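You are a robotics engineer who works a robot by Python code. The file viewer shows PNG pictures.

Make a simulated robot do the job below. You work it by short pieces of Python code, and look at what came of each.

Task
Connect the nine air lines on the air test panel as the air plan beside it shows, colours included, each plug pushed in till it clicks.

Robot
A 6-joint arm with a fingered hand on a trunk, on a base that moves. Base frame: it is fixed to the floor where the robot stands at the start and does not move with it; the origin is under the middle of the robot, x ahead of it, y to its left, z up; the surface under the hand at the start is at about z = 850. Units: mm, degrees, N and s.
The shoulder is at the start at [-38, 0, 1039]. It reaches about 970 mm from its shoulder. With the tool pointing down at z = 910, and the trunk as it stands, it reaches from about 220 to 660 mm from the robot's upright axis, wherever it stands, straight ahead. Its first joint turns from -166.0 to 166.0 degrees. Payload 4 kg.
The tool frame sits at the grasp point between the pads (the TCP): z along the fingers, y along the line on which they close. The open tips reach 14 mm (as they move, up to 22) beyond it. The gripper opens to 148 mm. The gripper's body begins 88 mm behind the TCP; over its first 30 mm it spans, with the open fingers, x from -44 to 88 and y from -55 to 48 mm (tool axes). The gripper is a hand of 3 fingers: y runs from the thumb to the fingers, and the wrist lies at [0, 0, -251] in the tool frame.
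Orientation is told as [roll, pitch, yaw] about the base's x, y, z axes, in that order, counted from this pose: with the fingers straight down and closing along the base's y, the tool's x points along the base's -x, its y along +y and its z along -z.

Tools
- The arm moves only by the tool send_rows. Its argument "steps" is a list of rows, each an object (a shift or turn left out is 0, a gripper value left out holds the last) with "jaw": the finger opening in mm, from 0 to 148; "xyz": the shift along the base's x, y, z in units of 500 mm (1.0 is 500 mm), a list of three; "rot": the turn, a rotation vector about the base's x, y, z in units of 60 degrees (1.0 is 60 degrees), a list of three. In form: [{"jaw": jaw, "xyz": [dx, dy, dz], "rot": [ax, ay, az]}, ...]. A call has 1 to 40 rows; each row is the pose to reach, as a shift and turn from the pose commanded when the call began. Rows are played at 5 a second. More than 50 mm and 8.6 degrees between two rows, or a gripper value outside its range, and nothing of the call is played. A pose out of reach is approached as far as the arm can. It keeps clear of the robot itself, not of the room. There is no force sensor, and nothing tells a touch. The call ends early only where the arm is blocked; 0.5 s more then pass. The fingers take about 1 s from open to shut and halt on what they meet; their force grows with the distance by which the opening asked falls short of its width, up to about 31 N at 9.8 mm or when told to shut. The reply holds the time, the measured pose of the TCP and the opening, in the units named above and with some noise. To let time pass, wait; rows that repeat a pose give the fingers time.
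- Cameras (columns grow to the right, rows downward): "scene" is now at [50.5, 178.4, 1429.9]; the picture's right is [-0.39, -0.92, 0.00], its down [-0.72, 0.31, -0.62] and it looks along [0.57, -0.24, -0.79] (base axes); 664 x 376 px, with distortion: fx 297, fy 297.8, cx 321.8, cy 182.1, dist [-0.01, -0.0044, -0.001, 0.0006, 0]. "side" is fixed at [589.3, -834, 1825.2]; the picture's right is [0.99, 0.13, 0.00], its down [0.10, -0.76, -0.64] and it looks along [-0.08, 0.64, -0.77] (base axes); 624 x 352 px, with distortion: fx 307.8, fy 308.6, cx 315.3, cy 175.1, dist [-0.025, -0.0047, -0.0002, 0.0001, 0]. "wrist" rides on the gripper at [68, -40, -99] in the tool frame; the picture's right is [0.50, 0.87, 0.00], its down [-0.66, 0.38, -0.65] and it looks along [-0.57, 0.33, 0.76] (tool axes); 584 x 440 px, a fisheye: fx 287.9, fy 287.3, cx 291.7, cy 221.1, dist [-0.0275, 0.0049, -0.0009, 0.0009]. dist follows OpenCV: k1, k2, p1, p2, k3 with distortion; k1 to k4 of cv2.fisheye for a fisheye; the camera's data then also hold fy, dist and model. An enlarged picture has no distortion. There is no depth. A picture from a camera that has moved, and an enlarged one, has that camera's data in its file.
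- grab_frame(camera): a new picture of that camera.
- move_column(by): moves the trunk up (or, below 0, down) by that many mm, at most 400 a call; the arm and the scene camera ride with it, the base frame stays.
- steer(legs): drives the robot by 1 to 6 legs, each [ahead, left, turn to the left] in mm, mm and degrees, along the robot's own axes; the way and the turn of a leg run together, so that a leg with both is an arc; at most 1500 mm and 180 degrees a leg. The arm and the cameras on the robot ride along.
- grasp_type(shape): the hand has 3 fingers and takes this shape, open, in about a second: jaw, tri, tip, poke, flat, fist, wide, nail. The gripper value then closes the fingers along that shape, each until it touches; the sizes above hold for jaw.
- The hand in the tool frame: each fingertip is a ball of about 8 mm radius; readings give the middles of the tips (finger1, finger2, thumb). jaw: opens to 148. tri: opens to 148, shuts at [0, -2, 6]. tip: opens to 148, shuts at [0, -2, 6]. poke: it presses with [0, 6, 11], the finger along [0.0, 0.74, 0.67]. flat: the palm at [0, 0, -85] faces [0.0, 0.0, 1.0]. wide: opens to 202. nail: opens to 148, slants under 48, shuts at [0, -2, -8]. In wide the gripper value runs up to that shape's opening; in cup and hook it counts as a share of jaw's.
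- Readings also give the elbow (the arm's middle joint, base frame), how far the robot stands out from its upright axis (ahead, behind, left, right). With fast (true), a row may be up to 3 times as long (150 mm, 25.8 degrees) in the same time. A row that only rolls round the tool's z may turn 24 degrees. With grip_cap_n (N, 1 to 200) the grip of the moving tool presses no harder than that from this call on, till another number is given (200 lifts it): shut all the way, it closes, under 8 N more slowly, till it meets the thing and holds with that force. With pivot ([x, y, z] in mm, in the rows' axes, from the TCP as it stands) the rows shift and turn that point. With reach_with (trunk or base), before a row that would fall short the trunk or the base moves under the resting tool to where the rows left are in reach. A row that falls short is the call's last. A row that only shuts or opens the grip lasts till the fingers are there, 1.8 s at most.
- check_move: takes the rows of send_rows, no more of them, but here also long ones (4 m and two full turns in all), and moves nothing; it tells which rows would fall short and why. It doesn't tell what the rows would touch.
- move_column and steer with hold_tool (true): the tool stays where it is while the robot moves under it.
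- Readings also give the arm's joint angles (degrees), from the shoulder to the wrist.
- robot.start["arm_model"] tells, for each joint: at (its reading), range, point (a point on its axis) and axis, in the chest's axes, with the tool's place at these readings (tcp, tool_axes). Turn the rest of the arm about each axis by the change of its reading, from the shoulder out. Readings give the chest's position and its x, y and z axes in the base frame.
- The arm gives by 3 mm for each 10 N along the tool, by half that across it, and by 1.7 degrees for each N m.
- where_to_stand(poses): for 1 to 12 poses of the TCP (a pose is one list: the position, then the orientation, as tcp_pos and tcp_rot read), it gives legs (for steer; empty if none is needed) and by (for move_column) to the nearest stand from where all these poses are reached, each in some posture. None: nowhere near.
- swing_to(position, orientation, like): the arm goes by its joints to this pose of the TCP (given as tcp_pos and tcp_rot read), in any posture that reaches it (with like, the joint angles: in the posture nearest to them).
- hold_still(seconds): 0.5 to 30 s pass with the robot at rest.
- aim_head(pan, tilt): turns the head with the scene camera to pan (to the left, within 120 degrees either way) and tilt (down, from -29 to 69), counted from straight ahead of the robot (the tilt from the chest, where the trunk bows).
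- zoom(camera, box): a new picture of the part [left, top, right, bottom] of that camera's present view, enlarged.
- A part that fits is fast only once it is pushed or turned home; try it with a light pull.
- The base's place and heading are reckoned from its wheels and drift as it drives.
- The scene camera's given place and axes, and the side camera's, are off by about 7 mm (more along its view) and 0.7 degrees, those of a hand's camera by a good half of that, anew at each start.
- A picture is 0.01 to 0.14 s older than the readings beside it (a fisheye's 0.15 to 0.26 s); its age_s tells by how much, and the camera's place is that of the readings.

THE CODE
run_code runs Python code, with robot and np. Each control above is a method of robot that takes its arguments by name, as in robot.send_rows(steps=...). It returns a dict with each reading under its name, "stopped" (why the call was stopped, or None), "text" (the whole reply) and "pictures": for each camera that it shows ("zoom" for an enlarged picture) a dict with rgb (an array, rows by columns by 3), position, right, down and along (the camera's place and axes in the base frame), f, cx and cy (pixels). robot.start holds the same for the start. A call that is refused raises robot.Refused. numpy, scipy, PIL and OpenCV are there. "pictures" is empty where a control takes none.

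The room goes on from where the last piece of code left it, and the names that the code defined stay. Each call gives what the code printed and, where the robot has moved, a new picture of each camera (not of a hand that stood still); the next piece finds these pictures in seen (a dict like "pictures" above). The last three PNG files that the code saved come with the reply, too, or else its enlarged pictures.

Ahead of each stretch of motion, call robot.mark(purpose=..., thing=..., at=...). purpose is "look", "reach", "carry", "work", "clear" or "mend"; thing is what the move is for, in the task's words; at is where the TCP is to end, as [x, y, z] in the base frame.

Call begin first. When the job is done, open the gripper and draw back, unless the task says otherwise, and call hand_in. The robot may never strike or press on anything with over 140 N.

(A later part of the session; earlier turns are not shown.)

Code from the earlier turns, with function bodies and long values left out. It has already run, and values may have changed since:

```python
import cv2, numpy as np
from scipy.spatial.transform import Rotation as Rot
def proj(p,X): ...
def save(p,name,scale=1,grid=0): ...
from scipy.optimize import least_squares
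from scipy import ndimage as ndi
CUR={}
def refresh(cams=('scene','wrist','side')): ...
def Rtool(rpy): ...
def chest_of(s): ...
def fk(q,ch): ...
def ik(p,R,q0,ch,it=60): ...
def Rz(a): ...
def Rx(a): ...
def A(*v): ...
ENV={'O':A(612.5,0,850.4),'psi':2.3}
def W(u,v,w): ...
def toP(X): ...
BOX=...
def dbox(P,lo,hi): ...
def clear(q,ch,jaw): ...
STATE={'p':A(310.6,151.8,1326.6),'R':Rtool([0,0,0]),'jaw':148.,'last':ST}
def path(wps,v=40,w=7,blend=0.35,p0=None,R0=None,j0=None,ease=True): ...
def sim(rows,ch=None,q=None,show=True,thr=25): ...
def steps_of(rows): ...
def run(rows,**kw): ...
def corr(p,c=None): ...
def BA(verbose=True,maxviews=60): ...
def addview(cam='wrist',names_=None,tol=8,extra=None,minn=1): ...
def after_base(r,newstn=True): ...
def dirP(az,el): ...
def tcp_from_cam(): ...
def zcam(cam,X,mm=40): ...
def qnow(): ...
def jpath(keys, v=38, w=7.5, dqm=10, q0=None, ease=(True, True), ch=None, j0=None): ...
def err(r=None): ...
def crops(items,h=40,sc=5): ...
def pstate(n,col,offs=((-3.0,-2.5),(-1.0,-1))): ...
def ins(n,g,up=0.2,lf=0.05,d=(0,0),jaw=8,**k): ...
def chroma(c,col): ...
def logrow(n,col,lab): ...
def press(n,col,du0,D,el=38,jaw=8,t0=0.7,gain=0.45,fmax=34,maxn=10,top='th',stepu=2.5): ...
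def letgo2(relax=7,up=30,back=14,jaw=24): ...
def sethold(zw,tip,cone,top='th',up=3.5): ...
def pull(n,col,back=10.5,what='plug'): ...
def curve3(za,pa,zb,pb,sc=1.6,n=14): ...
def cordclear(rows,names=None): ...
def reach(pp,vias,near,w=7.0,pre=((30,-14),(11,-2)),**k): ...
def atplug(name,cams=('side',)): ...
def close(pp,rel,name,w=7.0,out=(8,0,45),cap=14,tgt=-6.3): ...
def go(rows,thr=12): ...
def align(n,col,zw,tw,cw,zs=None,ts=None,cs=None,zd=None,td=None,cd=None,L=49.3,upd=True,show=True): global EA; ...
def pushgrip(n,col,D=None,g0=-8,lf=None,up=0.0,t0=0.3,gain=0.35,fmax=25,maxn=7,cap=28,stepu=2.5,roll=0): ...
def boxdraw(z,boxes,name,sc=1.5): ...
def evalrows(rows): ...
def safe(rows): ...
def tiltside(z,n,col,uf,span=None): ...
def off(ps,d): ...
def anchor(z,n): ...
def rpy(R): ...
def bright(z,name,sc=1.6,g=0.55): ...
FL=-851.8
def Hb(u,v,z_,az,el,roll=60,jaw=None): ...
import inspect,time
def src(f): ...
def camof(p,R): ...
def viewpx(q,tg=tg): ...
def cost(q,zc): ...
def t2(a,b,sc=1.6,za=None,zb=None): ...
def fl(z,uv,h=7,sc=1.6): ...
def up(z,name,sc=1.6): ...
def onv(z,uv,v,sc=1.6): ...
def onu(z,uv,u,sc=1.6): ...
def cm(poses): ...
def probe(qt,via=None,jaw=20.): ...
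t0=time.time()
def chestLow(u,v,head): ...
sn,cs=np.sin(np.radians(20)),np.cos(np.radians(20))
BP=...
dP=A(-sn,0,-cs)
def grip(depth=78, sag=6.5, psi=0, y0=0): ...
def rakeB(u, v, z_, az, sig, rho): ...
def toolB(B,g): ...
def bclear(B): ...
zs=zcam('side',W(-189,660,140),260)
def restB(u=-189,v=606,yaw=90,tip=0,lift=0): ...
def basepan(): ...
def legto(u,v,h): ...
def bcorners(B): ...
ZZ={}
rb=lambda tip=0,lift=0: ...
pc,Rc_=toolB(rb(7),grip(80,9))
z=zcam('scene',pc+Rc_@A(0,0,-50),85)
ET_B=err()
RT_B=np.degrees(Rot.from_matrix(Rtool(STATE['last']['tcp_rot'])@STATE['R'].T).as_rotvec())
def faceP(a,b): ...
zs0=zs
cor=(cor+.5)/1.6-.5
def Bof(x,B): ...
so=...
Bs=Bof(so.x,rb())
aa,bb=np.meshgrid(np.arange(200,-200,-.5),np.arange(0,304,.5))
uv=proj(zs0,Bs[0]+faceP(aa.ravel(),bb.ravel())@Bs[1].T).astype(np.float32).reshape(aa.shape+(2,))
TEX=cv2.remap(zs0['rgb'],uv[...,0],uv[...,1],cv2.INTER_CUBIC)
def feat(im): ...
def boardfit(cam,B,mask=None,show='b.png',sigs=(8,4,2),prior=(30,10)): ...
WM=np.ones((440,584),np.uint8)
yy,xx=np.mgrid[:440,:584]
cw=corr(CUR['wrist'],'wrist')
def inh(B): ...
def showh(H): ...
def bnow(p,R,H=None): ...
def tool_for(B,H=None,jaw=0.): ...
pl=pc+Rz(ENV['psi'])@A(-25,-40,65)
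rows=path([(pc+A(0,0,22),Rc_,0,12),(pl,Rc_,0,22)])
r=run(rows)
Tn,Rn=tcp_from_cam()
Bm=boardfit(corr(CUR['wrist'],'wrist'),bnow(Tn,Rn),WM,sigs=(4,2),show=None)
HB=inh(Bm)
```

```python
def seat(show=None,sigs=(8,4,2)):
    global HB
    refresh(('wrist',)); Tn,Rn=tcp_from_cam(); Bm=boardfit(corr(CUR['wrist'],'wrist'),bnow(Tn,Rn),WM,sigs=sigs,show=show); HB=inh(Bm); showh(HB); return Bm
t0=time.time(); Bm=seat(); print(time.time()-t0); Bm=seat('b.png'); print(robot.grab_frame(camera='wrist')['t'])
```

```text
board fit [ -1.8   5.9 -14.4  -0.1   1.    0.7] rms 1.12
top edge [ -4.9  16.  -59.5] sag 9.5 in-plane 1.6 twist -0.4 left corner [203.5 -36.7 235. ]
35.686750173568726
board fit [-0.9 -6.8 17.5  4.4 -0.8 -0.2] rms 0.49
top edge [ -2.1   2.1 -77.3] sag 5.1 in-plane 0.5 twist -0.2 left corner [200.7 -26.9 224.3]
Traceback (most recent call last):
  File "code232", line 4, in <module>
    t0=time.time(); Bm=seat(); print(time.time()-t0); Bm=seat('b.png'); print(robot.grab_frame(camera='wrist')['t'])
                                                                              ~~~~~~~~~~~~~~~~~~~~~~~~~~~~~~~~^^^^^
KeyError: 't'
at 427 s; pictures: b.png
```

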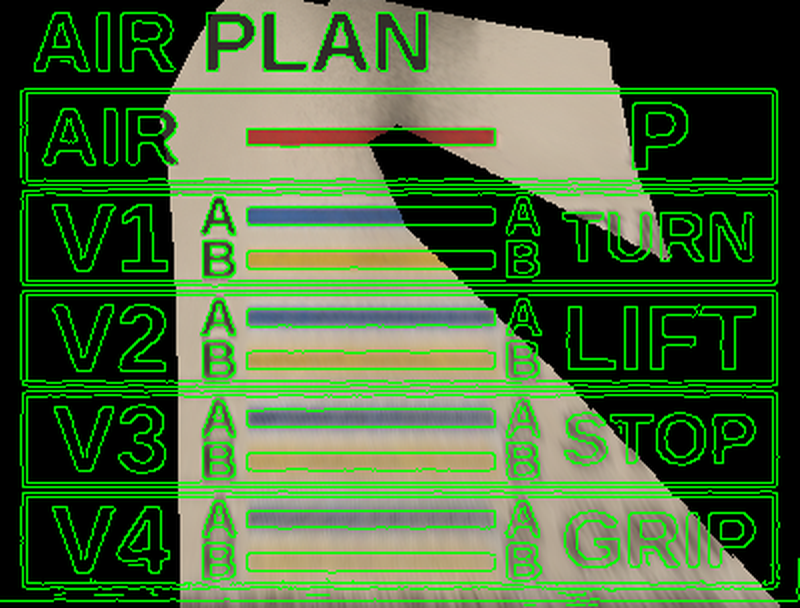

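```python
def Hsag(sag,H=None):
    H=H or HB; d=H[1]@dP; s0=np.degrees(np.arctan2(-d[1],d[2])); Q=Rx(sag-s0); c=A(0,-5,3); return c+Q@(H[0]-c),Q@H[1]
HR=Hsag(10.5); showh(HR)
def bclear(B,thr=60):
    Pp=toP(B[0]+BP@B[1].T); o={k:dbox(Pp,*b).min() for k,b in BOX.items()}; return {k:round(v) for k,v in o.items() if v<thr}
def wristz(ps): return (ps[0]-ps[1][:,2]*251)[2]
for st in[(-610,388,8),(-600,388,15),(-590,388,15)]:
    c2=chestLow(*st); print(st)
    for a in[(86,762,2,3,34,2),(86,762,2,3,35,3),(86,762,-8,3,36.5,2),(86,762,26,3,30,5),(86,762,26,3,29,8),(-20,670,30,3,34,0),(-60,755,-8,12,38,0)]:
        B=rakeB(*a); ps=tool_for(B,HR); q,e=ik(ps[0],ps[1],A(0,110,50,0,-55,0),c2); cl=clear(q,c2,10)
        print('  ',a,'wz %.0f'%wristz(ps),q.round(),round(e,1),sorted([(round(d),k) for k,d in cl.items()])[:1],bclear(B,25))
```

```text
top edge [ -2.1   9.5 -76.3] sag 10.5 in-plane 0.5 twist -0.2 left corner [200.7 -47.4 221.3]
(-610, 388, 8)
   (86, 762, 2, 3, 34, 2) wz 240 [-14. 117.  42.  21. -61.  -8.] 0.0 [(72, ('cam', 'stretch'))] {'floor': 2, 'legRL': 15, 'stretch': 8, 'skirt': 21}
   (86, 762, 2, 3, 35, 3) wz 250 [-13. 115.  45.  20. -61.  -9.] 0.0 [(67, ('upper', 'table'))] {'floor': 2, 'legRL': 13, 'stretch': 2, 'skirt': 19}
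   (86, 762, -8, 3, 36.5, 2) wz 248 [-13. 116.  43.  21. -58.  -8.] 0.0 [(69, ('upper', 'table'))] {'floor': -8, 'legRL': 10, 'stretch': 7, 'skirt': 20}
   (86, 762, 26, 3, 30, 5) wz 244 [-14. 116.  47.  20. -67.  -9.] 0.0 [(70, ('upper', 'table'))] {'wallL': 22, 'legRL': 23, 'stretch': 0, 'stretchR': -5, 'skirt': 19}
   (86, 762, 26, 3, 29, 8) wz 245 [-14. 115.  47.  19. -69. -12.] 0.0 [(68, ('upper', 'table'))] {'wallL': 16, 'legRL': 23, 'stretch': 2, 'stretchR': -15, 'skirt': 15}
   (-20, 670, 30, 3, 34, 0) wz 262 [ -6. 112.  73.  11. -86.   2.] 0.0 [(56, ('upper', 'table'))] {}
   (-60, 755, -8, 12, 38, 0) wz 253 [-10. 113.  68.   7. -77.  -1.] 0.0 [(60, ('upper', 'table'))] {'floor': -8, 'stretch': 2, 'skirt': 25}
(-600, 388, 15)
   (86, 762, 2, 3, 34, 2) wz 240 [ -9. 116.  44.  23. -62.  -6.] 0.0 [(65, ('upper', 'table'))] {'floor': 2, 'legRL': 15, 'stretch': 8, 'skirt': 21}
   (86, 762, 2, 3, 35, 3) wz 250 [ -9. 114.  48.  22. -62.  -7.] 0.0 [(59, ('upper', 'table'))] {'floor': 2, 'legRL': 13, 'stretch': 2, 'skirt': 19}
   (86, 762, -8, 3, 36.5, 2) wz 248 [ -9. 115.  45.  23. -59.  -7.] 0.0 [(61, ('upper', 'table'))] {'floor': -8, 'legRL': 10, 'stretch': 7, 'skirt': 20}
   (86, 762, 26, 3, 30, 5) wz 244 [-10. 115.  49.  22. -69.  -8.] 0.0 [(62, ('upper', 'table'))] {'wallL': 22, 'legRL': 23, 'stretch': 0, 'stretchR': -5, 'skirt': 19}
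   (86, 762, 26, 3, 29, 8) wz 245 [ -9. 114.  49.  21. -70. -11.] 0.0 [(61, ('upper', 'table'))] {'wallL': 16, 'legRL': 23, 'stretch': 2, 'stretchR': -15, 'skirt': 15}
   (-20, 670, 30, 3, 34, 0) wz 262 [ -3. 112.  74.  14. -86.   5.] 0.0 [(50, ('upper', 'table'))] {}
   (-60, 755, -8, 12, 38, 0) wz 253 [ -6. 113.  69.   9. -78.   1.] 0.0 [(55, ('upper', 'table'))] {'floor': -8, 'stretch': 2, 'skirt': 25}
(-590, 388, 15)
   (86, 762, 2, 3, 34, 2) wz 240 [-10. 116.  47.  23. -64.  -6.] 0.0 [(57, ('upper', 'table'))] {'floor': 2, 'legRL': 15, 'stretch': 8, 'skirt': 21}
   (86, 762, 2, 3, 35, 3) wz 250 [ -9. 114.  50.  23. -64.  -6.] 0.0 [(51, ('upper', 'table'))] {'floor': 2, 'legRL': 13, 'stretch': 2, 'skirt': 19}
   (86, 762, -8, 3, 36.5, 2) wz 248 [ -9. 114.  48.  23. -61.  -6.] 0.0 [(53, ('upper', 'table'))] {'floor': -8, 'legRL': 10, 'stretch': 7, 'skirt': 20}
   (86, 762, 26, 3, 30, 5) wz 244 [-10. 115.  51.  22. -70.  -7.] 0.0 [(54, ('upper', 'table'))] {'wallL': 22, 'legRL': 23, 'stretch': 0, 'stretchR': -5, 'skirt': 19}
   (86, 762, 26, 3, 29, 8) wz 245 [-10. 114.  51.  21. -72. -10.] 0.0 [(53, ('upper', 'table'))] {'wallL': 16, 'legRL': 23, 'stretch': 2, 'stretchR': -15, 'skirt': 15}
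   (-20, 670, 30, 3, 34, 0) wz 262 [ -3. 112.  75.  15. -88.   5.] 0.0 [(44, ('upper', 'table'))] {}
   (-60, 755, -8, 12, 38, 0) wz 253 [ -7. 113.  70.  10. -79.   1.] 0.0 [(48, ('upper', 'table'))] {'floor': -8, 'stretch': 2, 'skirt': 25}
at 427 s; pictures: none, as the robot has not moved
```

```python
print(robot.start['arm_model']['range'])
STF=(-895,345,10); lg=legto(*STF); print(lg)
robot.mark(purpose='mend',thing='plan board, as a scraper for the fallen yellow line',at=W(-520,560,280).tolist())
r=robot.steer(legs=[lg]); after_base(r); print(basepan(),r['fingertips'])
refresh(); addview('scene'); BA(); print(basepan())
```

```text
[[-164.0, 164.0], [-84.0, 118.0], [0.0, 0.0], [2.0, 147.0], [-164.0, 164.0], [-115.0, 115.0], [-172.0, 172.0]]
[-296.4707389596572, 2.4226488293214614, 2.0603504658137926]
{'t': 429.7, 'stopped': None, 'tcp_pos': [81.3, 571.5, 1133.5], 'tcp_rot': [-3.9, -0.2, 5.5], 'robot x, y, heading': [-281.8, 309.2, 12.6], 'chest position': [-349.6, 292.5, 1046.1], 'chest axes': [[0.9594, 0.2155, -0.1818], [-0.2192, 0.9757, -0.0001], [0.1774, 0.04, 0.9833]], 'trunk travel left (down, up)': [-192.0, 125.0], 'stands out': [469.0, 310.0, 331.0, 260.0]}
[-882.   350.3    9.7] [[5.3, 2.9, 2.0], [-4.6, 4.7, 0.3], [0.4, -9.1, 3.0]]
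scene rings ['P']
cost 45.3 n 186 worst [('TL', 2, 2.8), ('Y4a', 2, 1.8), ('Y1b', 10, 1.5)] wrist [-1.83 -5.08 -8.95 -0.03  0.1   0.04] sta [619.67   6.9    2.78] oz 851.8 rows 73.0 213.3 last e [ 0.  0. -0. -0.  0.  0.]
[-885.7  345.7    9.8]
at 430 s; pictures: scene, wrist, side, 1704_zoom.png, 1705_zoom.png, 1706_zoom.png
```

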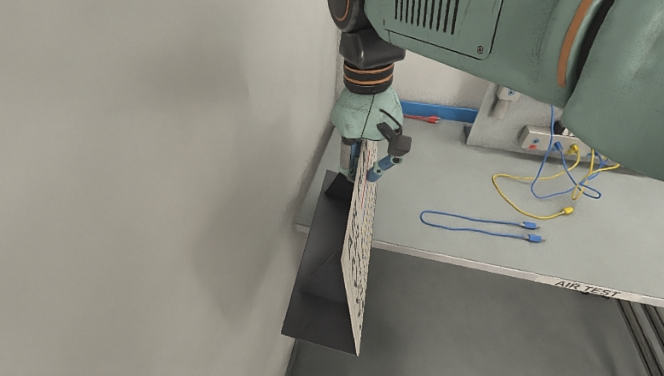

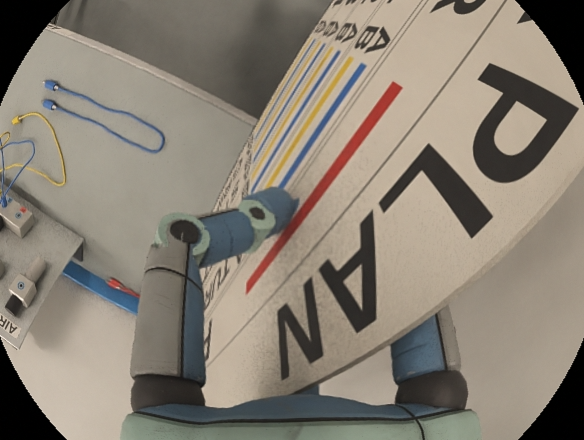

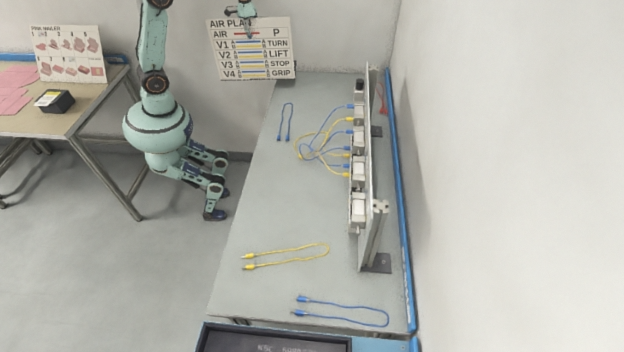

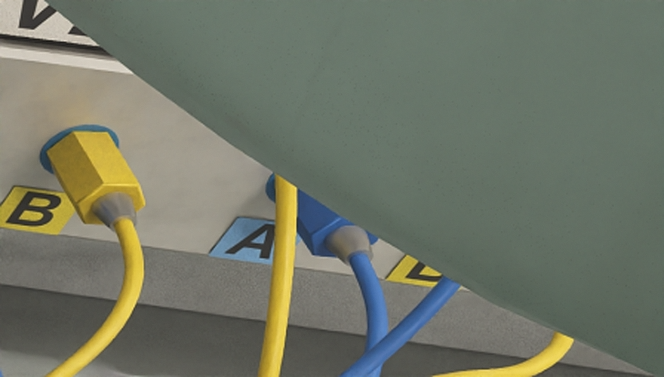

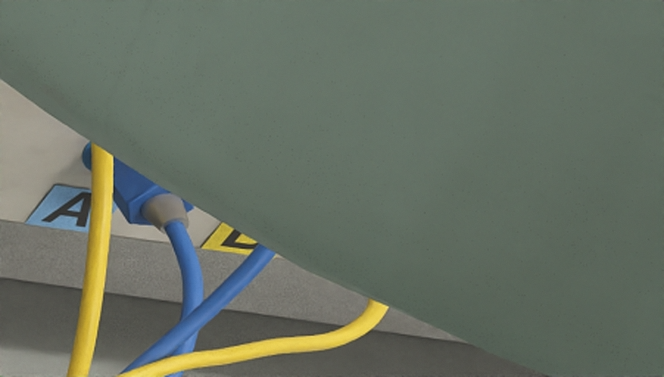

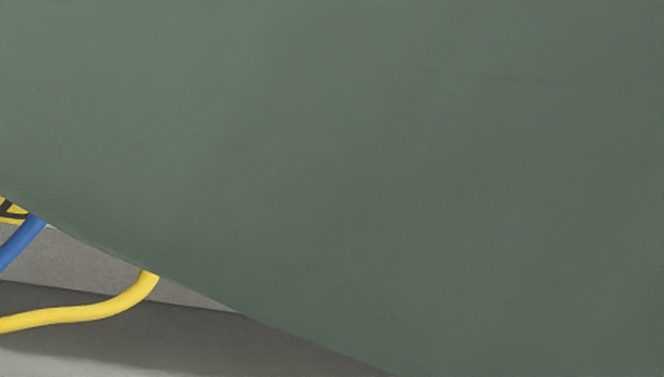

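```python
addview('wrist'); BA(); print(basepan()); ch=chest_of(STATE['last'])
def handB(u,v,w,az,el,jaw=0.):
    d=dirP(az,el); x=Rz(ENV['psi']+az)@A(0,1,0); return (W(u,v,w),np.stack([x,np.cross(d,x),d],1),jaw)
def bodyclear(B,b=None):
    b=b or STATE['last']['robot x, y, heading']; X=(B[0]+BP@B[1].T-A(b[0],b[1],0))@Rz(b[2])
    return round(min(dbox(X,[-220,-170,350],[140,170,1100]).min(),dbox(X,[0,-190,0],[270,190,520]).min()))
def bsim(rows,H=None,ch_=None):
    best={}
    for i,(p,R,j) in enumerate(rows):
        B=bnow(p,R,H); c=bclear(B,1e9); c['body']=bodyclear(B)
        for k,d in c.items():
            if k not in best or d<best[k][0]: best[k]=(d,i)
    print('board:',{k:v for k,v in best.items() if v[0]<70})
q=qnow(); keys=[]
for a in[(-555,470,285,38,91),(-588,410,215,3,93),(-592,405,60,0,93),(-585,405,-110,2,88),(-545,415,-250,6,68)]:
    ps=handB(*a); q,e=ik(ps[0],ps[1],q,ch); keys.append((q,0.)); print(a,q.round(),round(e,1))
rows,qs=jpath(keys,v=30,w=5); s=sim(rows,thr=60); bsim(rows); bsim(rows,HR); print(robot.check_move(steps=steps_of(rows[:40]))['text'][:100])
```

```text
wrist rings []
cost 45.3 n 186 worst [('TL', 2, 2.8), ('Y4a', 2, 1.8), ('Y1b', 10, 1.5)] wrist [-1.83 -5.08 -8.95 -0.03  0.1   0.04] sta [619.68   6.9    2.78] oz 851.8 rows 73.0 213.3 last e [ 0.  0.  0. -0. -0.  0.]
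[-885.7  345.7    9.8]
(-555, 470, 285, 38, 91) [-12.  -8.  99.  -2.  80. -16.] 0.0
(-588, 410, 215, 3, 93) [ -2. -13. 115.   0.  70.   9.] 0.0
(-592, 405, 60, 0, 93) [ -1.  -1. 130.   1.  43.  11.] 0.0
(-585, 405, -110, 2, 88) [ -2.  24. 136.  -5.   7.  14.] 0.0
(-545, 415, -250, 6, 68) [ -3.  52. 133.   5. -37.   2.] 0.0
36 rows; ik err 0.0 max dq 9 limit margin 11 min|q5| 1 q [ -3.1  52.4 132.6   5.1 -37.5   2.2] []
board: {'table': (53, 16), 'body': (-3, 29)}
board: {'table': (52, 15), 'body': (-13, 30)}
every row is in reach
fingertips at the last pose, as now bent (base frame): [[58.0, 400.0, 602.0],
at 430 s; pictures: scene, wrist, side, 1708_zoom.png, 1709_zoom.png
```

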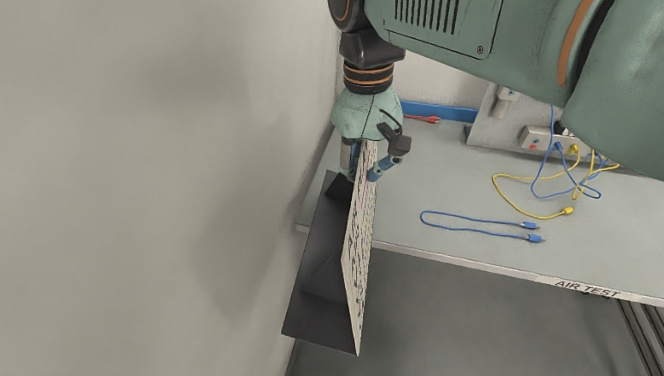

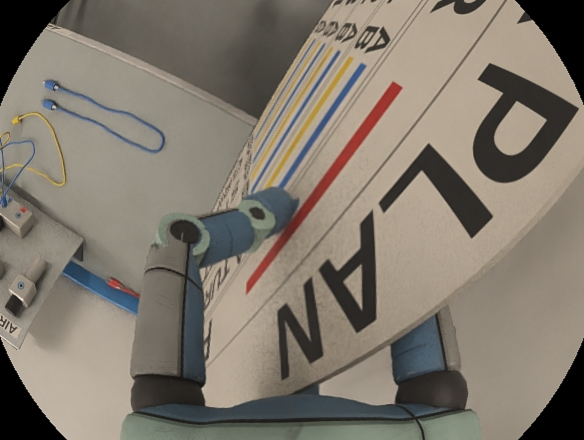

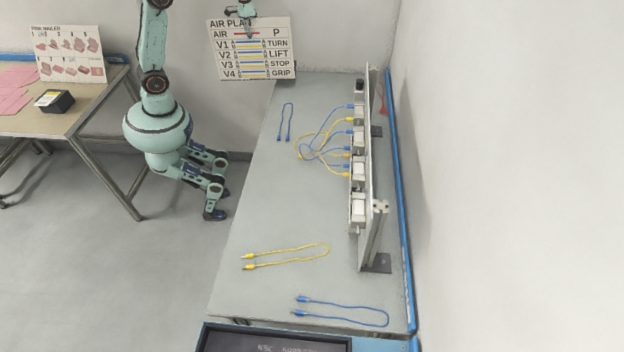

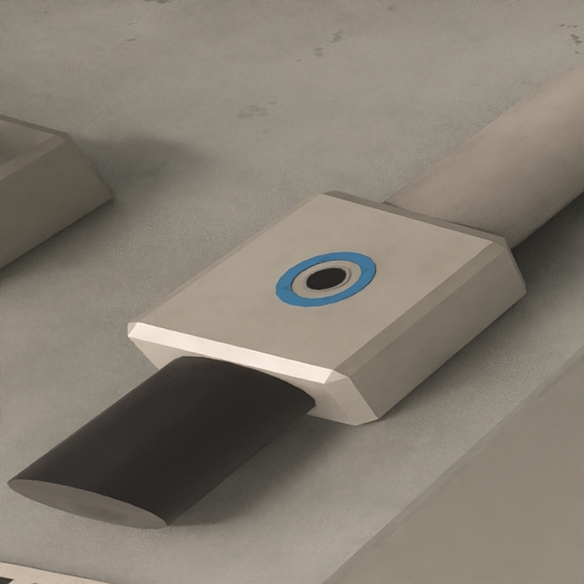

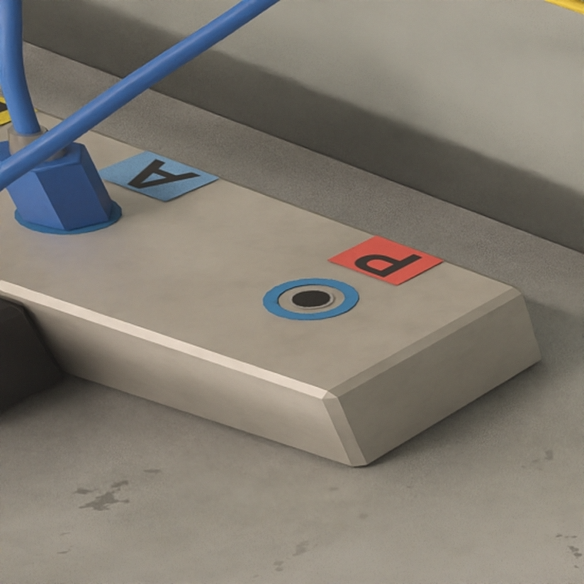

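```python
q=qnow(); keys=[]
for a in[(-555,470,285,38,91),(-588,410,215,3,93),(-588,405,60,0,90),(-565,405,-80,1,76),(-505,412,-230,6,55)]:
    ps=handB(*a); q,e=ik(ps[0],ps[1],q,ch); keys.append((q,0.)); print(a,q.round(),round(e,1))
rows,qs=jpath(keys,v=30,w=5); s=sim(rows,thr=60); bsim(rows); bsim(rows,HR); print(robot.check_move(steps=steps_of(rows[:40]))['text'][:100]); print(qs[20:].round())
```

```text
(-555, 470, 285, 38, 91) [-12.  -8.  99.  -2.  80. -16.] 0.0
(-588, 410, 215, 3, 93) [ -2. -13. 115.   0.  70.   9.] 0.0
(-588, 405, 60, 0, 90) [ -2.  -2. 132.  -0.  40.  12.] 0.0
(-565, 405, -80, 1, 76) [ -3.  18. 142.  36.  -6. -24.] 0.0
(-505, 412, -230, 6, 55) [ -2.  54. 134.   5. -53.   2.] 0.0
37 rows; ik err 0.0 max dq 10 limit margin 5 min|q5| 2 q [ -2.   54.  133.5   4.6 -53.    1.8] []
board: {'table': (52, 16), 'legFL': (68, 36), 'body': (56, 27)}
board: {'table': (53, 15), 'legFL': (68, 36), 'body': (39, 28)}
every row is in reach
fingertips at the last pose, as now bent (base frame): [[98.0, 399.0, 623.0], 
[[ -2.  -9. 123.  -0.  59.  11.]
 [ -2.  -7. 126.  -0.  53.  11.]
 [ -2.  -5. 129.  -0.  47.  12.]
 [ -2.  -2. 132.  -0.  40.  12.]
 [ -2.   1. 134.   2.  32.   9.]
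 [ -2.   4. 136.   9.  24.   3.]
 [ -2.   8. 139.  18.  16.  -7.]
 [ -2.  12. 141.  28.   7. -17.]
 [ -3.  16. 142.  35.  -2. -23.]
 [ -3.  21. 142.  36. -10. -24.]
 [ -3.  26. 142.  35. -18. -24.]
 [ -3.  31. 141.  32. -26. -22.]
 [ -3.  38. 140.  27. -35. -18.]
 [ -2.  44. 138.  21. -43. -12.]
 [ -2.  49. 136.  14. -48.  -6.]
 [ -2.  53. 134.   7. -51.  -1.]
 [ -2.  54. 134.   5. -53.   2.]]
at 430 s; pictures: scene, wrist, side
```

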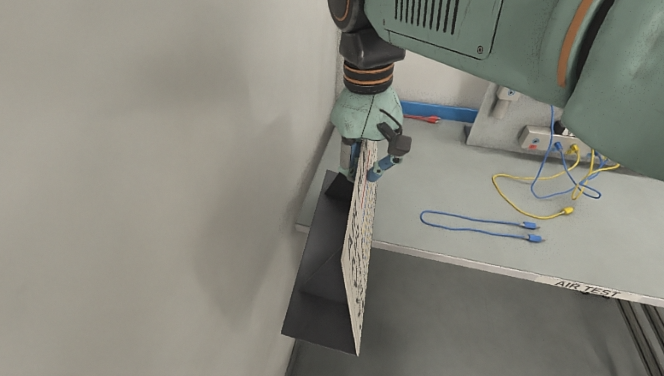

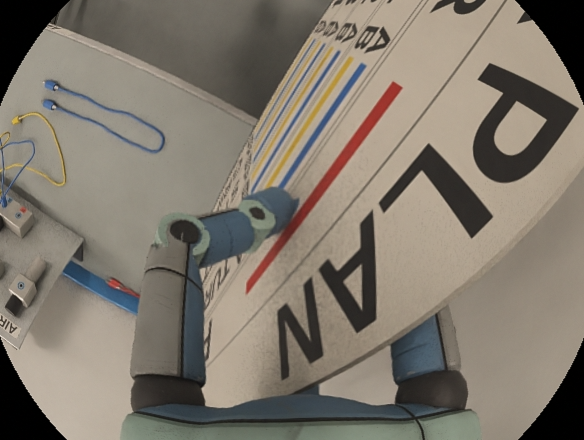

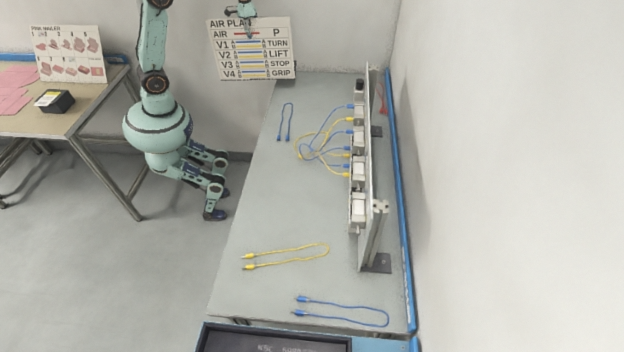

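```python
keys[3]=(A(-2,18,142,1,-5,11),0.)
ps=handB(-470,400,-330,6,47); q,e=ik(ps[0],ps[1],keys[4][0],ch); keys=keys[:4]+[(keys[4][0]+A(1,0,0,-3,0,3),0.),(q,0.)]; print(q.round())
rows,qs=jpath(keys,v=32,w=5.5,dqm=9); s=sim(rows,thr=60); bsim(rows); bsim(rows,HR); safe(rows); DOWNQ=qs
robot.mark(purpose='mend',thing='plan board, as a scraper for the fallen yellow line',at=rows[-1][0].tolist())
r=run(rows); print(r['fingertips'],r['joint angles'])
HB=HR; Bm=seat(sigs=(6,3))
```

```text
[  1.  74. 117.   2. -64.   1.]
37 rows; ik err 0.0 max dq 9 limit margin 5 min|q5| 3 q [  0.8  73.6 116.8   2.2 -63.8   1.4] []
board: {'table': (53, 14), 'legFL': (61, 30), 'body': (54, 25)}
board: {'table': (54, 13), 'legFL': (61, 30), 'body': (37, 26)}
t 437.9 stopped None tcp [128.9, 382.6, 522.3] [42.7, 0.2, -81.1] err [-1.9 -1.   0.5] [0.2 0.3 0.1] open 14.2
[[5.3, 2.9, 2.0], [-5.2, 3.0, 1.5], [0.1, -10.0, 2.7]] [1.0, 73.4, 0.0, 117.0, 1.9, -63.7, 1.6]
board fit [-1.7  0.4 -0.6 -1.3 -0.8 -1.6] rms 0.36
top edge [  1.4   7.1 -77. ] sag 9.9 in-plane -1.5 twist 0.0 left corner [193.1 -46.  228.5]
at 438 s; pictures: scene, wrist, side
```

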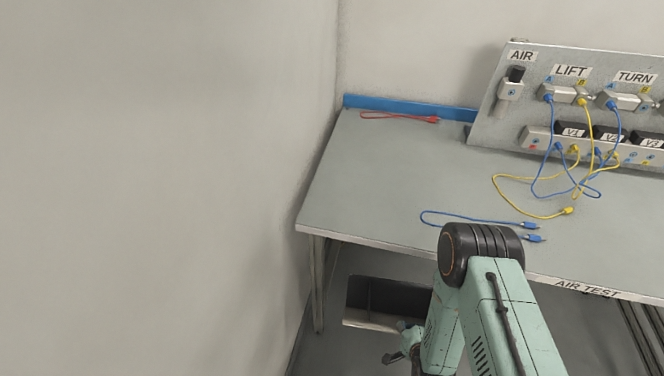

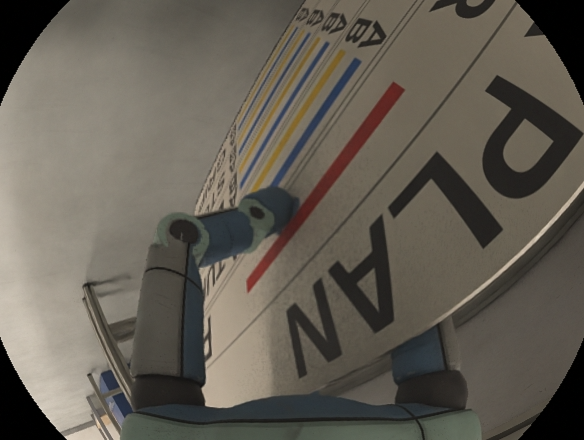

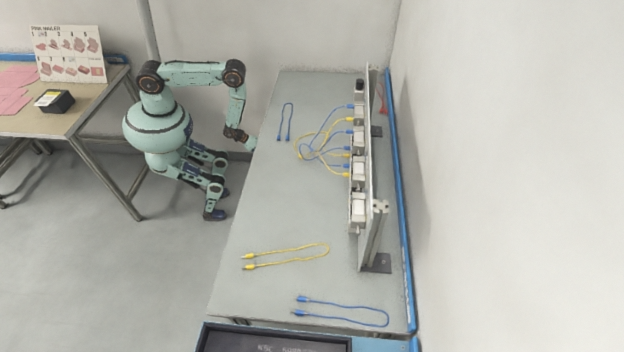

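```python
robot.mark(purpose='mend',thing='plan board, as a scraper for the fallen yellow line',at=(STATE['p']-A(0,0,192)).tolist())
r=robot.move_column(by=-192); after_base(r,newstn=False); print(r['joint angles'],r['fingertips'])
refresh(); addview('scene'); BA(); print(basepan())
```

```text
{'t': 439.8, 'stopped': None, 'tcp_pos': [130.4, 383.3, 488.0], 'tcp_rot': [43.1, -0.1, -81.2], 'robot x, y, heading': [-282.1, 309.1, 12.6], 'chest position': [-349.9, 291.4, 1030.8], 'chest axes': [[0.9583, 0.2152, -0.188], [-0.2191, 0.9757, 0.0], [0.1834, 0.0412, 0.9822]], 'trunk travel left (down, up)': [-174.0, 142.0], 'stands out': [440.0, 313.0, 330.0, 260.0]}
[0.8, 75.9, 0.0, 114.2, 2.3, -63.8, 1.3] [[5.3, 2.9, 2.0], [-5.2, 3.0, 1.5], [0.1, -10.0, 2.7]]
scene rings ['AIR', 'P', 'V3A']
cost 45.4 n 189 worst [('TL', 2, 2.8), ('Y4a', 2, 1.8), ('Y1b', 10, 1.5)] wrist [-1.83 -5.08 -8.95 -0.03  0.1   0.04] sta [620.85   6.71   3.11] oz 851.8 rows 73.0 213.3 last e [-0.01 -0.   -0.01 -0.    0.   -0.  ]
[-885.2  350.9    9.5]
at 440 s; pictures: scene, wrist, side, 1729_zoom.png, 1730_zoom.png, 1731_zoom.png
```

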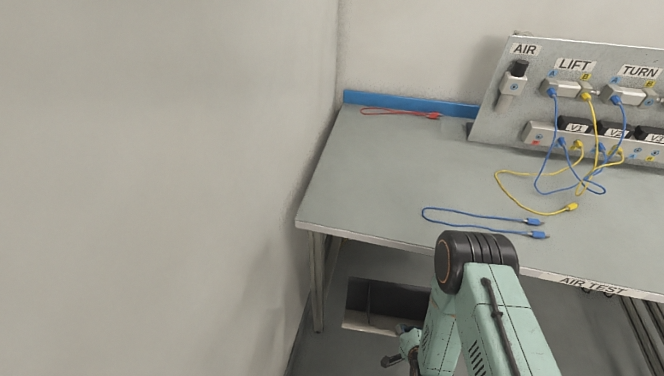

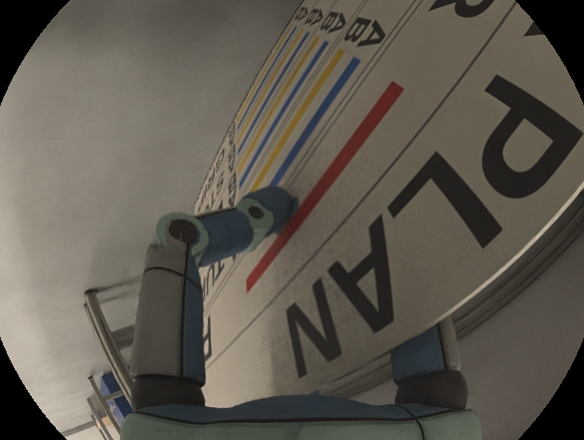

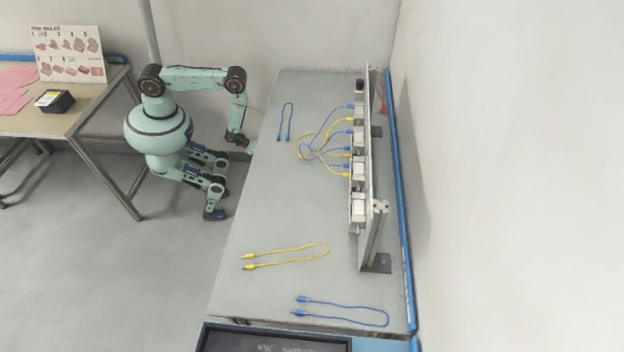

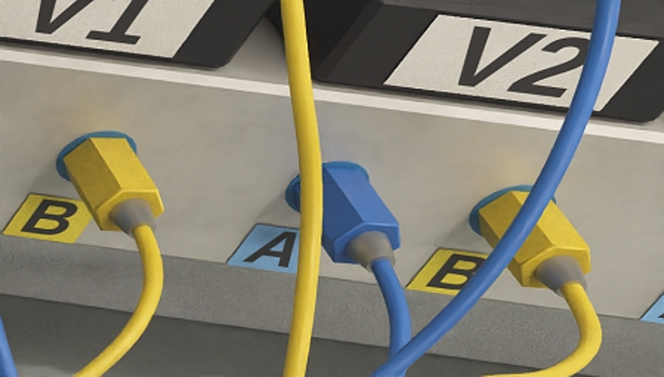

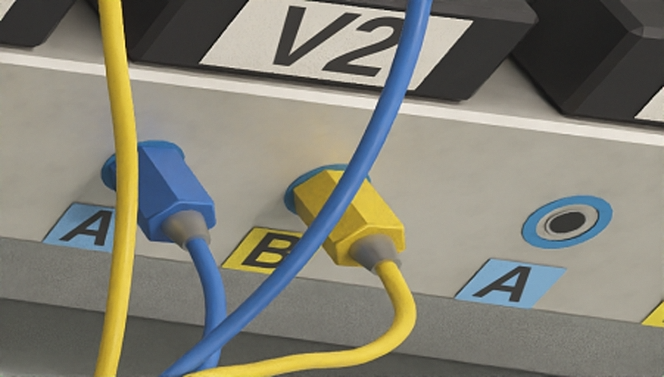

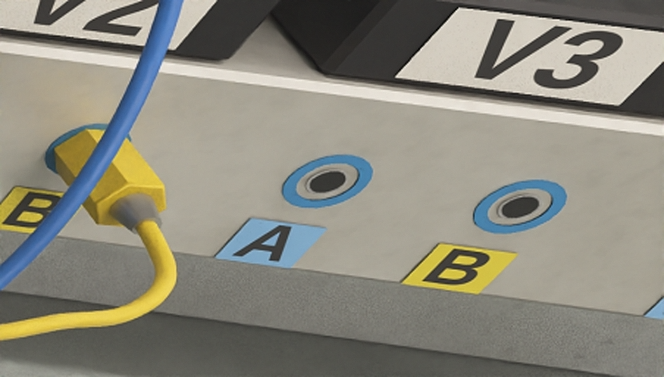

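```python
print(r['text'])
```

```text
t: 439.8
tcp_pos: [130.4, 383.3, 488.0]
tcp_rot: [43.1, -0.1, -81.2]
opening: 14.0
shape: jaw
fingertips: [[5.3, 2.9, 2.0], [-5.2, 3.0, 1.5], [0.1, -10.0, 2.7]]
joint angles: [0.8, 75.9, 0.0, 114.2, 2.3, -63.8, 1.3]
elbow: [47.2, 375.1, 1008.4]
out of reach, approached as far as the arm can: row 1
trunk travel left (down, up): [-174.0, 142.0]
robot x, y, heading: [-282.1, 309.1, 12.6]
stands out: [440.0, 313.0, 330.0, 260.0]
chest position: [-349.9, 291.4, 1030.8]
chest axes: [[0.9583, 0.2152, -0.188], [-0.2191, 0.9757, 0.0], [0.1834, 0.0412, 0.9822]]
head pan, tilt: [4.9, 44.1]
at 440 s; pictures: none, as the robot has not moved
```

```python
HR=HB; STW=(-605,390,15); cW=chestLow(*STW)
for a in[(20,668,35,3,33,3),(20,668,60,3,33,3),(20,668,95,3,34,3),(20,760,19,-1,30,8),(86,762,18,-2,30,8),(86,762,-5,1,35.5,2),(22,762,-5,20,36,0)]:
    ps=tool_for(rakeB(*a)); q,e=ik(ps[0],ps[1],A(0,110,50,0,-55,0),cW); print(a,'wz %.0f'%wristz(ps),q.round(1),round(e,1),bclear(rakeB(*a),25))
ps=tool_for(rakeB(20,668,95,3,34,3)); qH,e=ik(ps[0],ps[1],A(0,110,50,0,-55,0),cW)
cL=chestLow(*basepan()); pH,RH=fk(qH,cL)[:2]; ch=chest_of(STATE['last'])
rows=path([(pH+A(0,0,174),RH,0.)],v=28,w=5); s=sim(rows,thr=60); bsim(rows); print(robot.check_move(steps=steps_of(rows[:40]))['text'][:200])
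```

```text
(20, 668, 35, 3, 33, 3) wz 273 [  1.8 108.7  72.6   7.1 -81.9   0.4] 0.0 {}
(20, 668, 60, 3, 33, 3) wz 298 [  1.9 104.5  79.5   7.  -84.6   0.7] 0.0 {'stretch': 23}
(20, 668, 95, 3, 34, 3) wz 340 [  2.   97.8  89.3   6.8 -86.7   1.1] 0.0 {'stretch': 23}
(20, 760, 19, -1, 30, 8) wz 251 [-15.4 113.   60.7  27.9 -77.7  -6.7] 0.0 {'wallL': 19, 'floor': 19, 'stretch': 3, 'skirt': 16}
(86, 762, 18, -2, 30, 8) wz 250 [-12.6 113.9  49.3  27.5 -68.2 -11.2] 0.0 {'wallL': 18, 'floor': 18, 'stretch': 3, 'stretchR': 15, 'skirt': 15}
(86, 762, -5, 1, 35.5, 2) wz 248 [ -9.2 114.7  46.   22.8 -60.1  -5.7] 0.0 {'floor': -5, 'legRL': 14, 'stretch': 8, 'skirt': 21}
(22, 762, -5, 20, 36, 0) wz 245 [  5.5 114.5  47.9 -13.2 -60.6   3.1] 0.0 {'wall': 16, 'wallL': 22, 'floor': -5, 'stretch': 22, 'skirt': 15}
6 rows; ik err 0.0 max dq 7 limit margin 18 min|q5| 66 q [  1.5 100.1  85.5   7.6 -82.1   0.6] []
board: {}
every row is in reach
fingertips at the last pose, as now bent (base frame): [[179.0, 364.0, 413.0], [179.0, 354.0, 414.0], [175.0, 359.0, 401.0]]
at 440 s; pictures: scene, wrist, side
```

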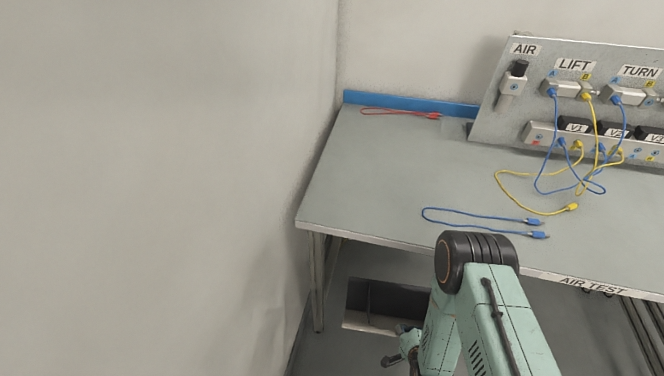

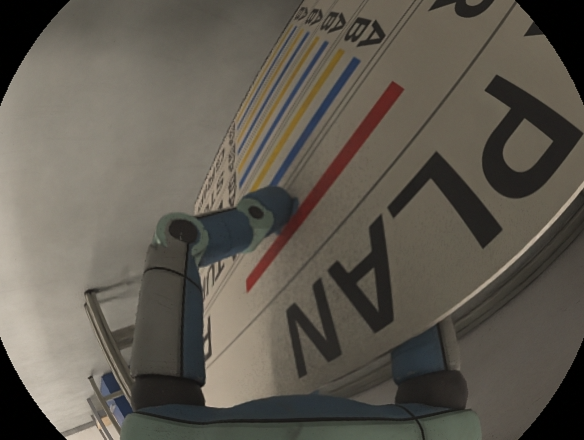

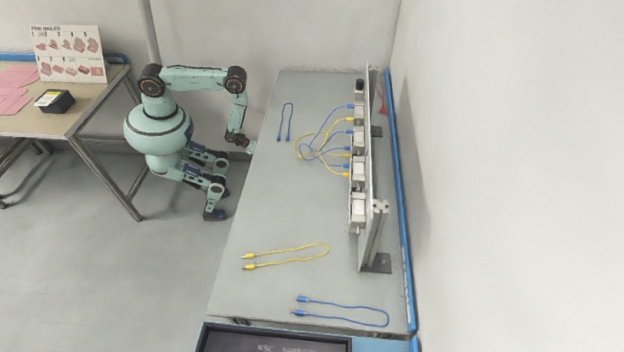

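```python
STW=(-622,390,15); cW=chestLow(*STW); shW=cW[0]+cW[1]@A(30,0,0)
for a in[(58,672,32,1,32,5),(95,672,95,3,35,3),(70,720,20,-1,30,7),(86,762,18,-2,30,8),(86,762,-5,1,35.5,2),(22,762,-5,20,36,0)]:
    ps=tool_for(rakeB(*a)); q,e=ik(ps[0],ps[1],A(0,110,50,0,-55,0),cW); print(a,'wz %.0f rad %.0f'%(wristz(ps),np.linalg.norm((ps[0]-ps[1][:,2]*251-shW)[:2])),q.round(1),round(e,1),bclear(rakeB(*a),25))
ps=tool_for(rakeB(95,672,95,3,35,3)); qH,e=ik(ps[0],ps[1],A(0,110,50,0,-55,0),cW); pH,RH=fk(qH,cL)[:2]
rows=path([(pH+A(0,0,174),RH,0.)],v=28,w=5); s=sim(rows,thr=60); bsim(rows); safe(rows)
robot.mark(purpose='mend',thing='plan board, as a scraper for the fallen yellow line',at=pH.tolist())
run(rows); r=robot.move_column(by=-174); after_base(r,newstn=False); print(r['text'])
```

```text
(58, 672, 32, 1, 32, 5) wz 269 rad 290 [  1.  108.6  64.4   9.8 -74.7  -2.4] 0.0 {}
(95, 672, 95, 3, 35, 3) wz 347 rad 340 [  4.3  94.7  78.1   4.8 -71.4  -0.3] 0.0 {'legRL': 21, 'stretch': 19, 'stretchR': -14}
(70, 720, 20, -1, 30, 7) wz 248 rad 310 [ -6.8 113.2  53.5  20.  -70.8  -7.3] 0.0 {'floor': 20, 'stretch': 7}
(86, 762, 18, -2, 30, 8) wz 250 rad 346 [-11.6 114.5  45.6  27.1 -65.3 -12.5] 0.0 {'wallL': 18, 'floor': 18, 'stretch': 3, 'stretchR': 15, 'skirt': 15}
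(86, 762, -5, 1, 35.5, 2) wz 248 rad 356 [ -8.4 115.6  41.6  22.7 -56.8  -7. ] 0.0 {'floor': -5, 'legRL': 14, 'stretch': 8, 'skirt': 21}
(22, 762, -5, 20, 36, 0) wz 245 rad 346 [  5.8 115.5  43.3 -14.1 -57.2   4.2] 0.0 {'wall': 16, 'wallL': 22, 'floor': -5, 'stretch': 22, 'skirt': 15}
7 rows; ik err 0.0 max dq 8 limit margin 20 min|q5| 65 q [  3.8  98.2  72.6   5.6 -66.4  -1.1] []
board: {}
t 441.7 stopped None tcp [268.2, 361.4, 415.5] [64.4, -2.1, -86.2] err [-3.4  1.1  1.4] [-0.3  0.4  0. ] open 14.4
{'t': 444.2, 'stopped': None, 'tcp_pos': [270.2, 359.9, 240.4], 'tcp_rot': [64.4, -2.1, -86.2], 'robot x, y, heading': [-282.2, 309.1, 12.6], 'chest position': [-324.2, 298.9, 857.6], 'chest axes': [[0.9466, 0.2126, -0.2425], [-0.2191, 0.9757, 0.0001], [0.2366, 0.0531, 0.9701]], 'trunk travel left (down, up)': [0.0, 316.0], 'stands out': [569.0, 307.0, 330.0, 260.0]}
t: 444.2
tcp_pos: [270.2, 359.9, 240.4]
tcp_rot: [64.4, -2.1, -86.2]
opening: 14.5
shape: jaw
fingertips: [[4.4, 2.0, 1.7], [-5.3, 1.6, 1.1], [0.5, -11.1, 2.8]]
joint angles: [4.0, 94.4, 0.0, 77.7, 5.2, -70.5, -0.5]
elbow: [40.2, 354.0, 698.4]
trunk travel left (down, up): [0.0, 316.0]
robot x, y, heading: [-282.2, 309.1, 12.6]
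stands out: [569.0, 307.0, 330.0, 260.0]
chest position: [-324.2, 298.9, 857.6]
chest axes: [[0.9466, 0.2126, -0.2425], [-0.2191, 0.9757, 0.0001], [0.2366, 0.0531, 0.9701]]
head pan, tilt: [4.9, 44.1]
at 444 s; pictures: scene, wrist, side
```

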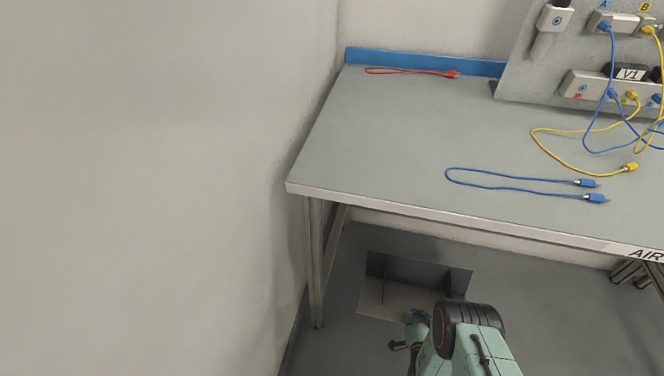

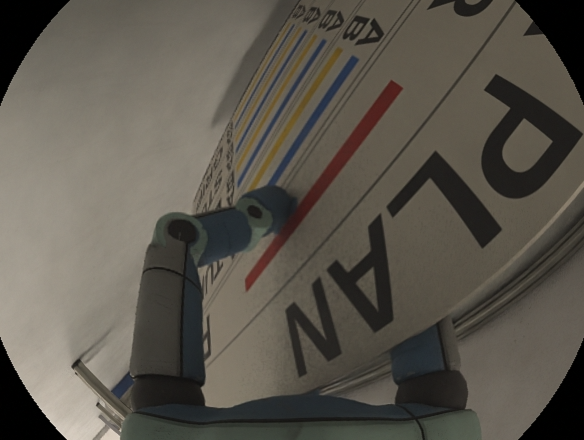

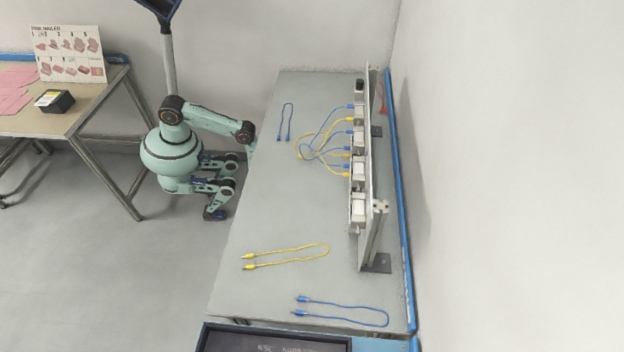

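```python
ch=chest_of(STATE['last']); Bm=seat(sigs=(4,2))
def here(a):
    ps=tool_for(rakeB(*a)); q,e=ik(ps[0],ps[1],A(0,110,50,0,-55,0),cW); return fk(q,ch)[:2]+(0.,),q
W_=[here(a)[0] for a in[(48,672,38,1,33,3),(70,720,20,-1,30,7),(86,762,18,-2,30,8),(86,762,-5,1,35.5,2),(22,762,-5,20,36,0)]]
print(robot.check_move(steps=steps_of(path(W_,v=30)))['text'][:200])
rows=path(W_[:1],v=22,w=4); sim(rows); bsim(rows); safe(rows)
robot.mark(purpose='mend',thing='plan board, as a scraper for the fallen yellow line',at=rows[-1][0].tolist())
r=run(rows); print(r['joint angles']); time.sleep(0.3); refresh(); Bm=seat(sigs=(4,2))
cn=bcorners(Bm); print({k:(toP(v)-A(0,0,FL)).round() for k,v in cn.items()}); ims=[]
for n in('TN','BN','RN','RF'):
    z=zcam('scene',cn[n],60); ZZ[n]=z; ims.append((z,proj(z,cn[n])[0]))
crops(ims,h=60,sc=3)
```

```text
board fit [ 0.6 -0.3 -1.2  0.   1.1  0.2] rms 0.40
top edge [  0.8   7.8 -75.8] sag 11.0 in-plane -1.3 twist -0.0 left corner [193.7 -51.2 227.9]
every row is in reach
fingertips at the last pose, as now bent (base frame): [[262.0, 413.0, 137.0], [265.0, 403.0, 138.0], [259.0, 407.0, 125.0]]
6 rows; ik err 0.0 max dq 3 limit margin 10 min|q5| 71 q [  0.3 108.   67.4  10.9 -77.1  -0.2] []
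board: {'floor': (38, 5)}
t 445.9 stopped None tcp [209.3, 364.9, 177.1] [68.0, -1.8, -88.1] err [ 1.1 -2.3 -1. ] [ 0.2 -0.1  0.3] open 14.5
[0.6, 108.3, 0.0, 66.8, 10.3, -77.0, 0.0]
board fit [ 0.   0.2 -0.3  0.   0.2  0. ] rms 0.40
top edge [  1.    7.7 -75.6] sag 11.1 in-plane -1.2 twist 0.0 left corner [194.1 -51.8 227.8]
{'TN': array([-451.,  584.,  205.]), 'TF': array([-467.,  185.,  221.]), 'BN': array([-197.,  567.,   39.]), 'BF': array([-212.,  168.,   55.]), 'RN': array([-167.,  572.,  167.]), 'RF': array([-182.,  173.,  183.])}
at 446 s; pictures: scene, wrist, side, cr.png
```

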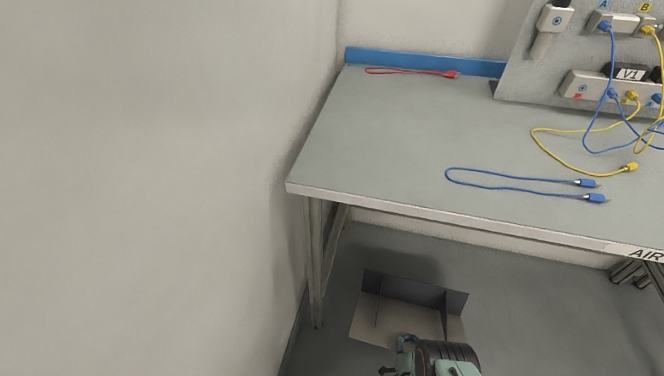

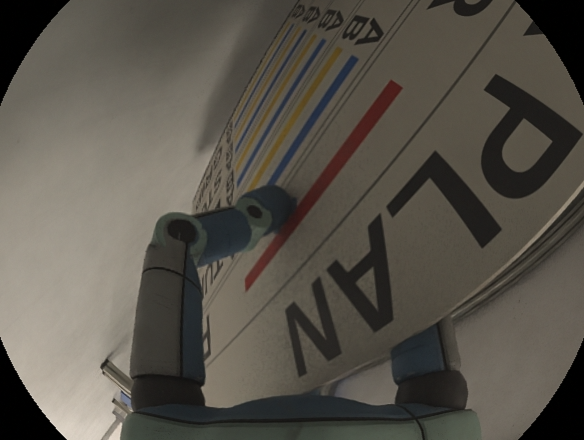

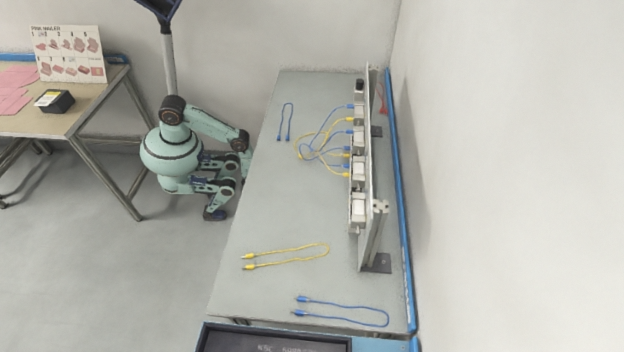

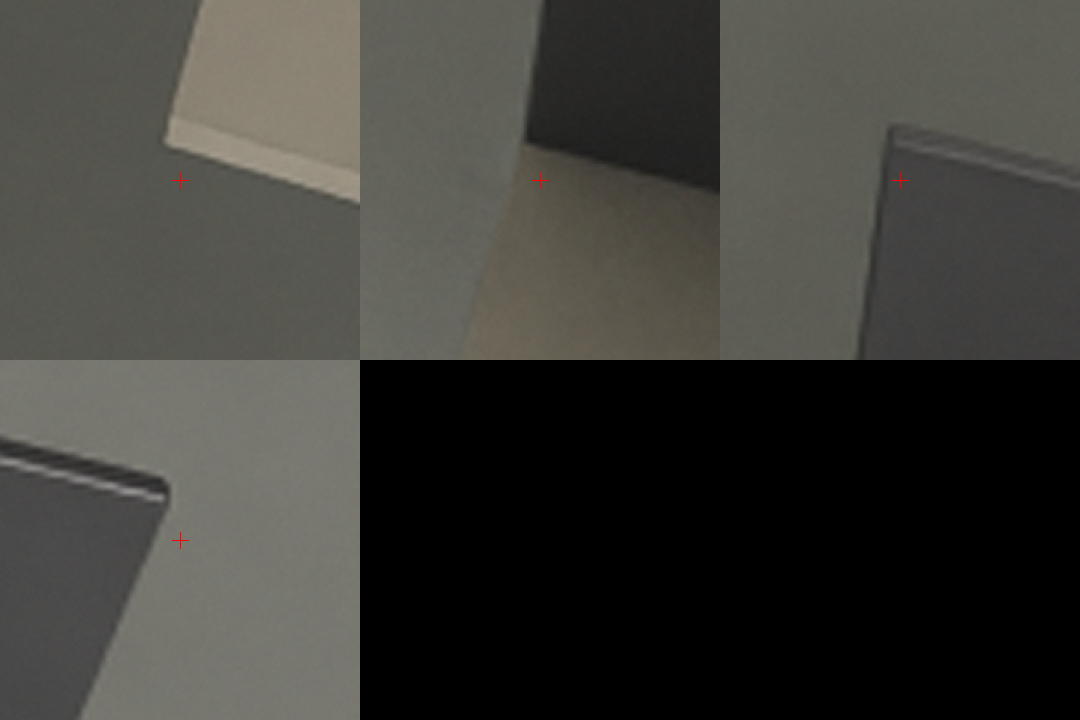

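```python
lg=legto(*STW); print(lg)
robot.mark(purpose='mend',thing='fallen yellow air line',at=tool_for(rakeB(48,672,38,1,33,3))[0].tolist())
r=robot.steer(legs=[lg]); after_base(r); print(basepan(),r['fingertips'])
r=robot.aim_head(pan=-40,tilt=20); STATE['last']=r; print(r['stands out'])
refresh(); addview('scene',tol=14); BA(); print(basepan())
```

```text
[265.6451765242561, -17.614898818545566, 5.506438368997877]
{'t': 448.0, 'stopped': None, 'tcp_pos': [456.7, 471.5, 174.9], 'tcp_rot': [68.0, -2.0, -82.6], 'robot x, y, heading': [-28.5, 361.5, 18.4], 'chest position': [-68.1, 347.2, 857.4], 'chest axes': [[0.9188, 0.3114, -0.2425], [-0.321, 0.9471, 0.0], [0.2297, 0.0778, 0.9702]], 'trunk travel left (down, up)': [0.0, 317.0], 'stands out': [509.0, 307.0, 330.0, 260.0]}
[-629.2  389.5   15.3] [[5.3, 1.6, 1.5], [-5.3, 1.6, 1.1], [0.5, -11.1, 2.8]]
[509.0, 307.0, 371.0, 260.0]
scene rings ['AIR', 'TB', 'GA', 'P', 'GB', 'SA', 'SB', 'V3B', 'V4A', 'V4B']
cost 45.5 n 199 worst [('TL', 2, 2.8), ('Y4a', 2, 1.8), ('Y1b', 10, 1.5)] wrist [-1.83 -5.09 -8.9  -0.03  0.1   0.04] sta [616.87   6.25   3.05] oz 851.8 rows 73.0 213.3 last e [-0.   -0.04 -0.01  0.01  0.   -0.01]
[-623.8  390.1   15.7]
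at 449 s; pictures: scene, wrist, side, 1772_zoom.png, 1773_zoom.png, 1774_zoom.png
```

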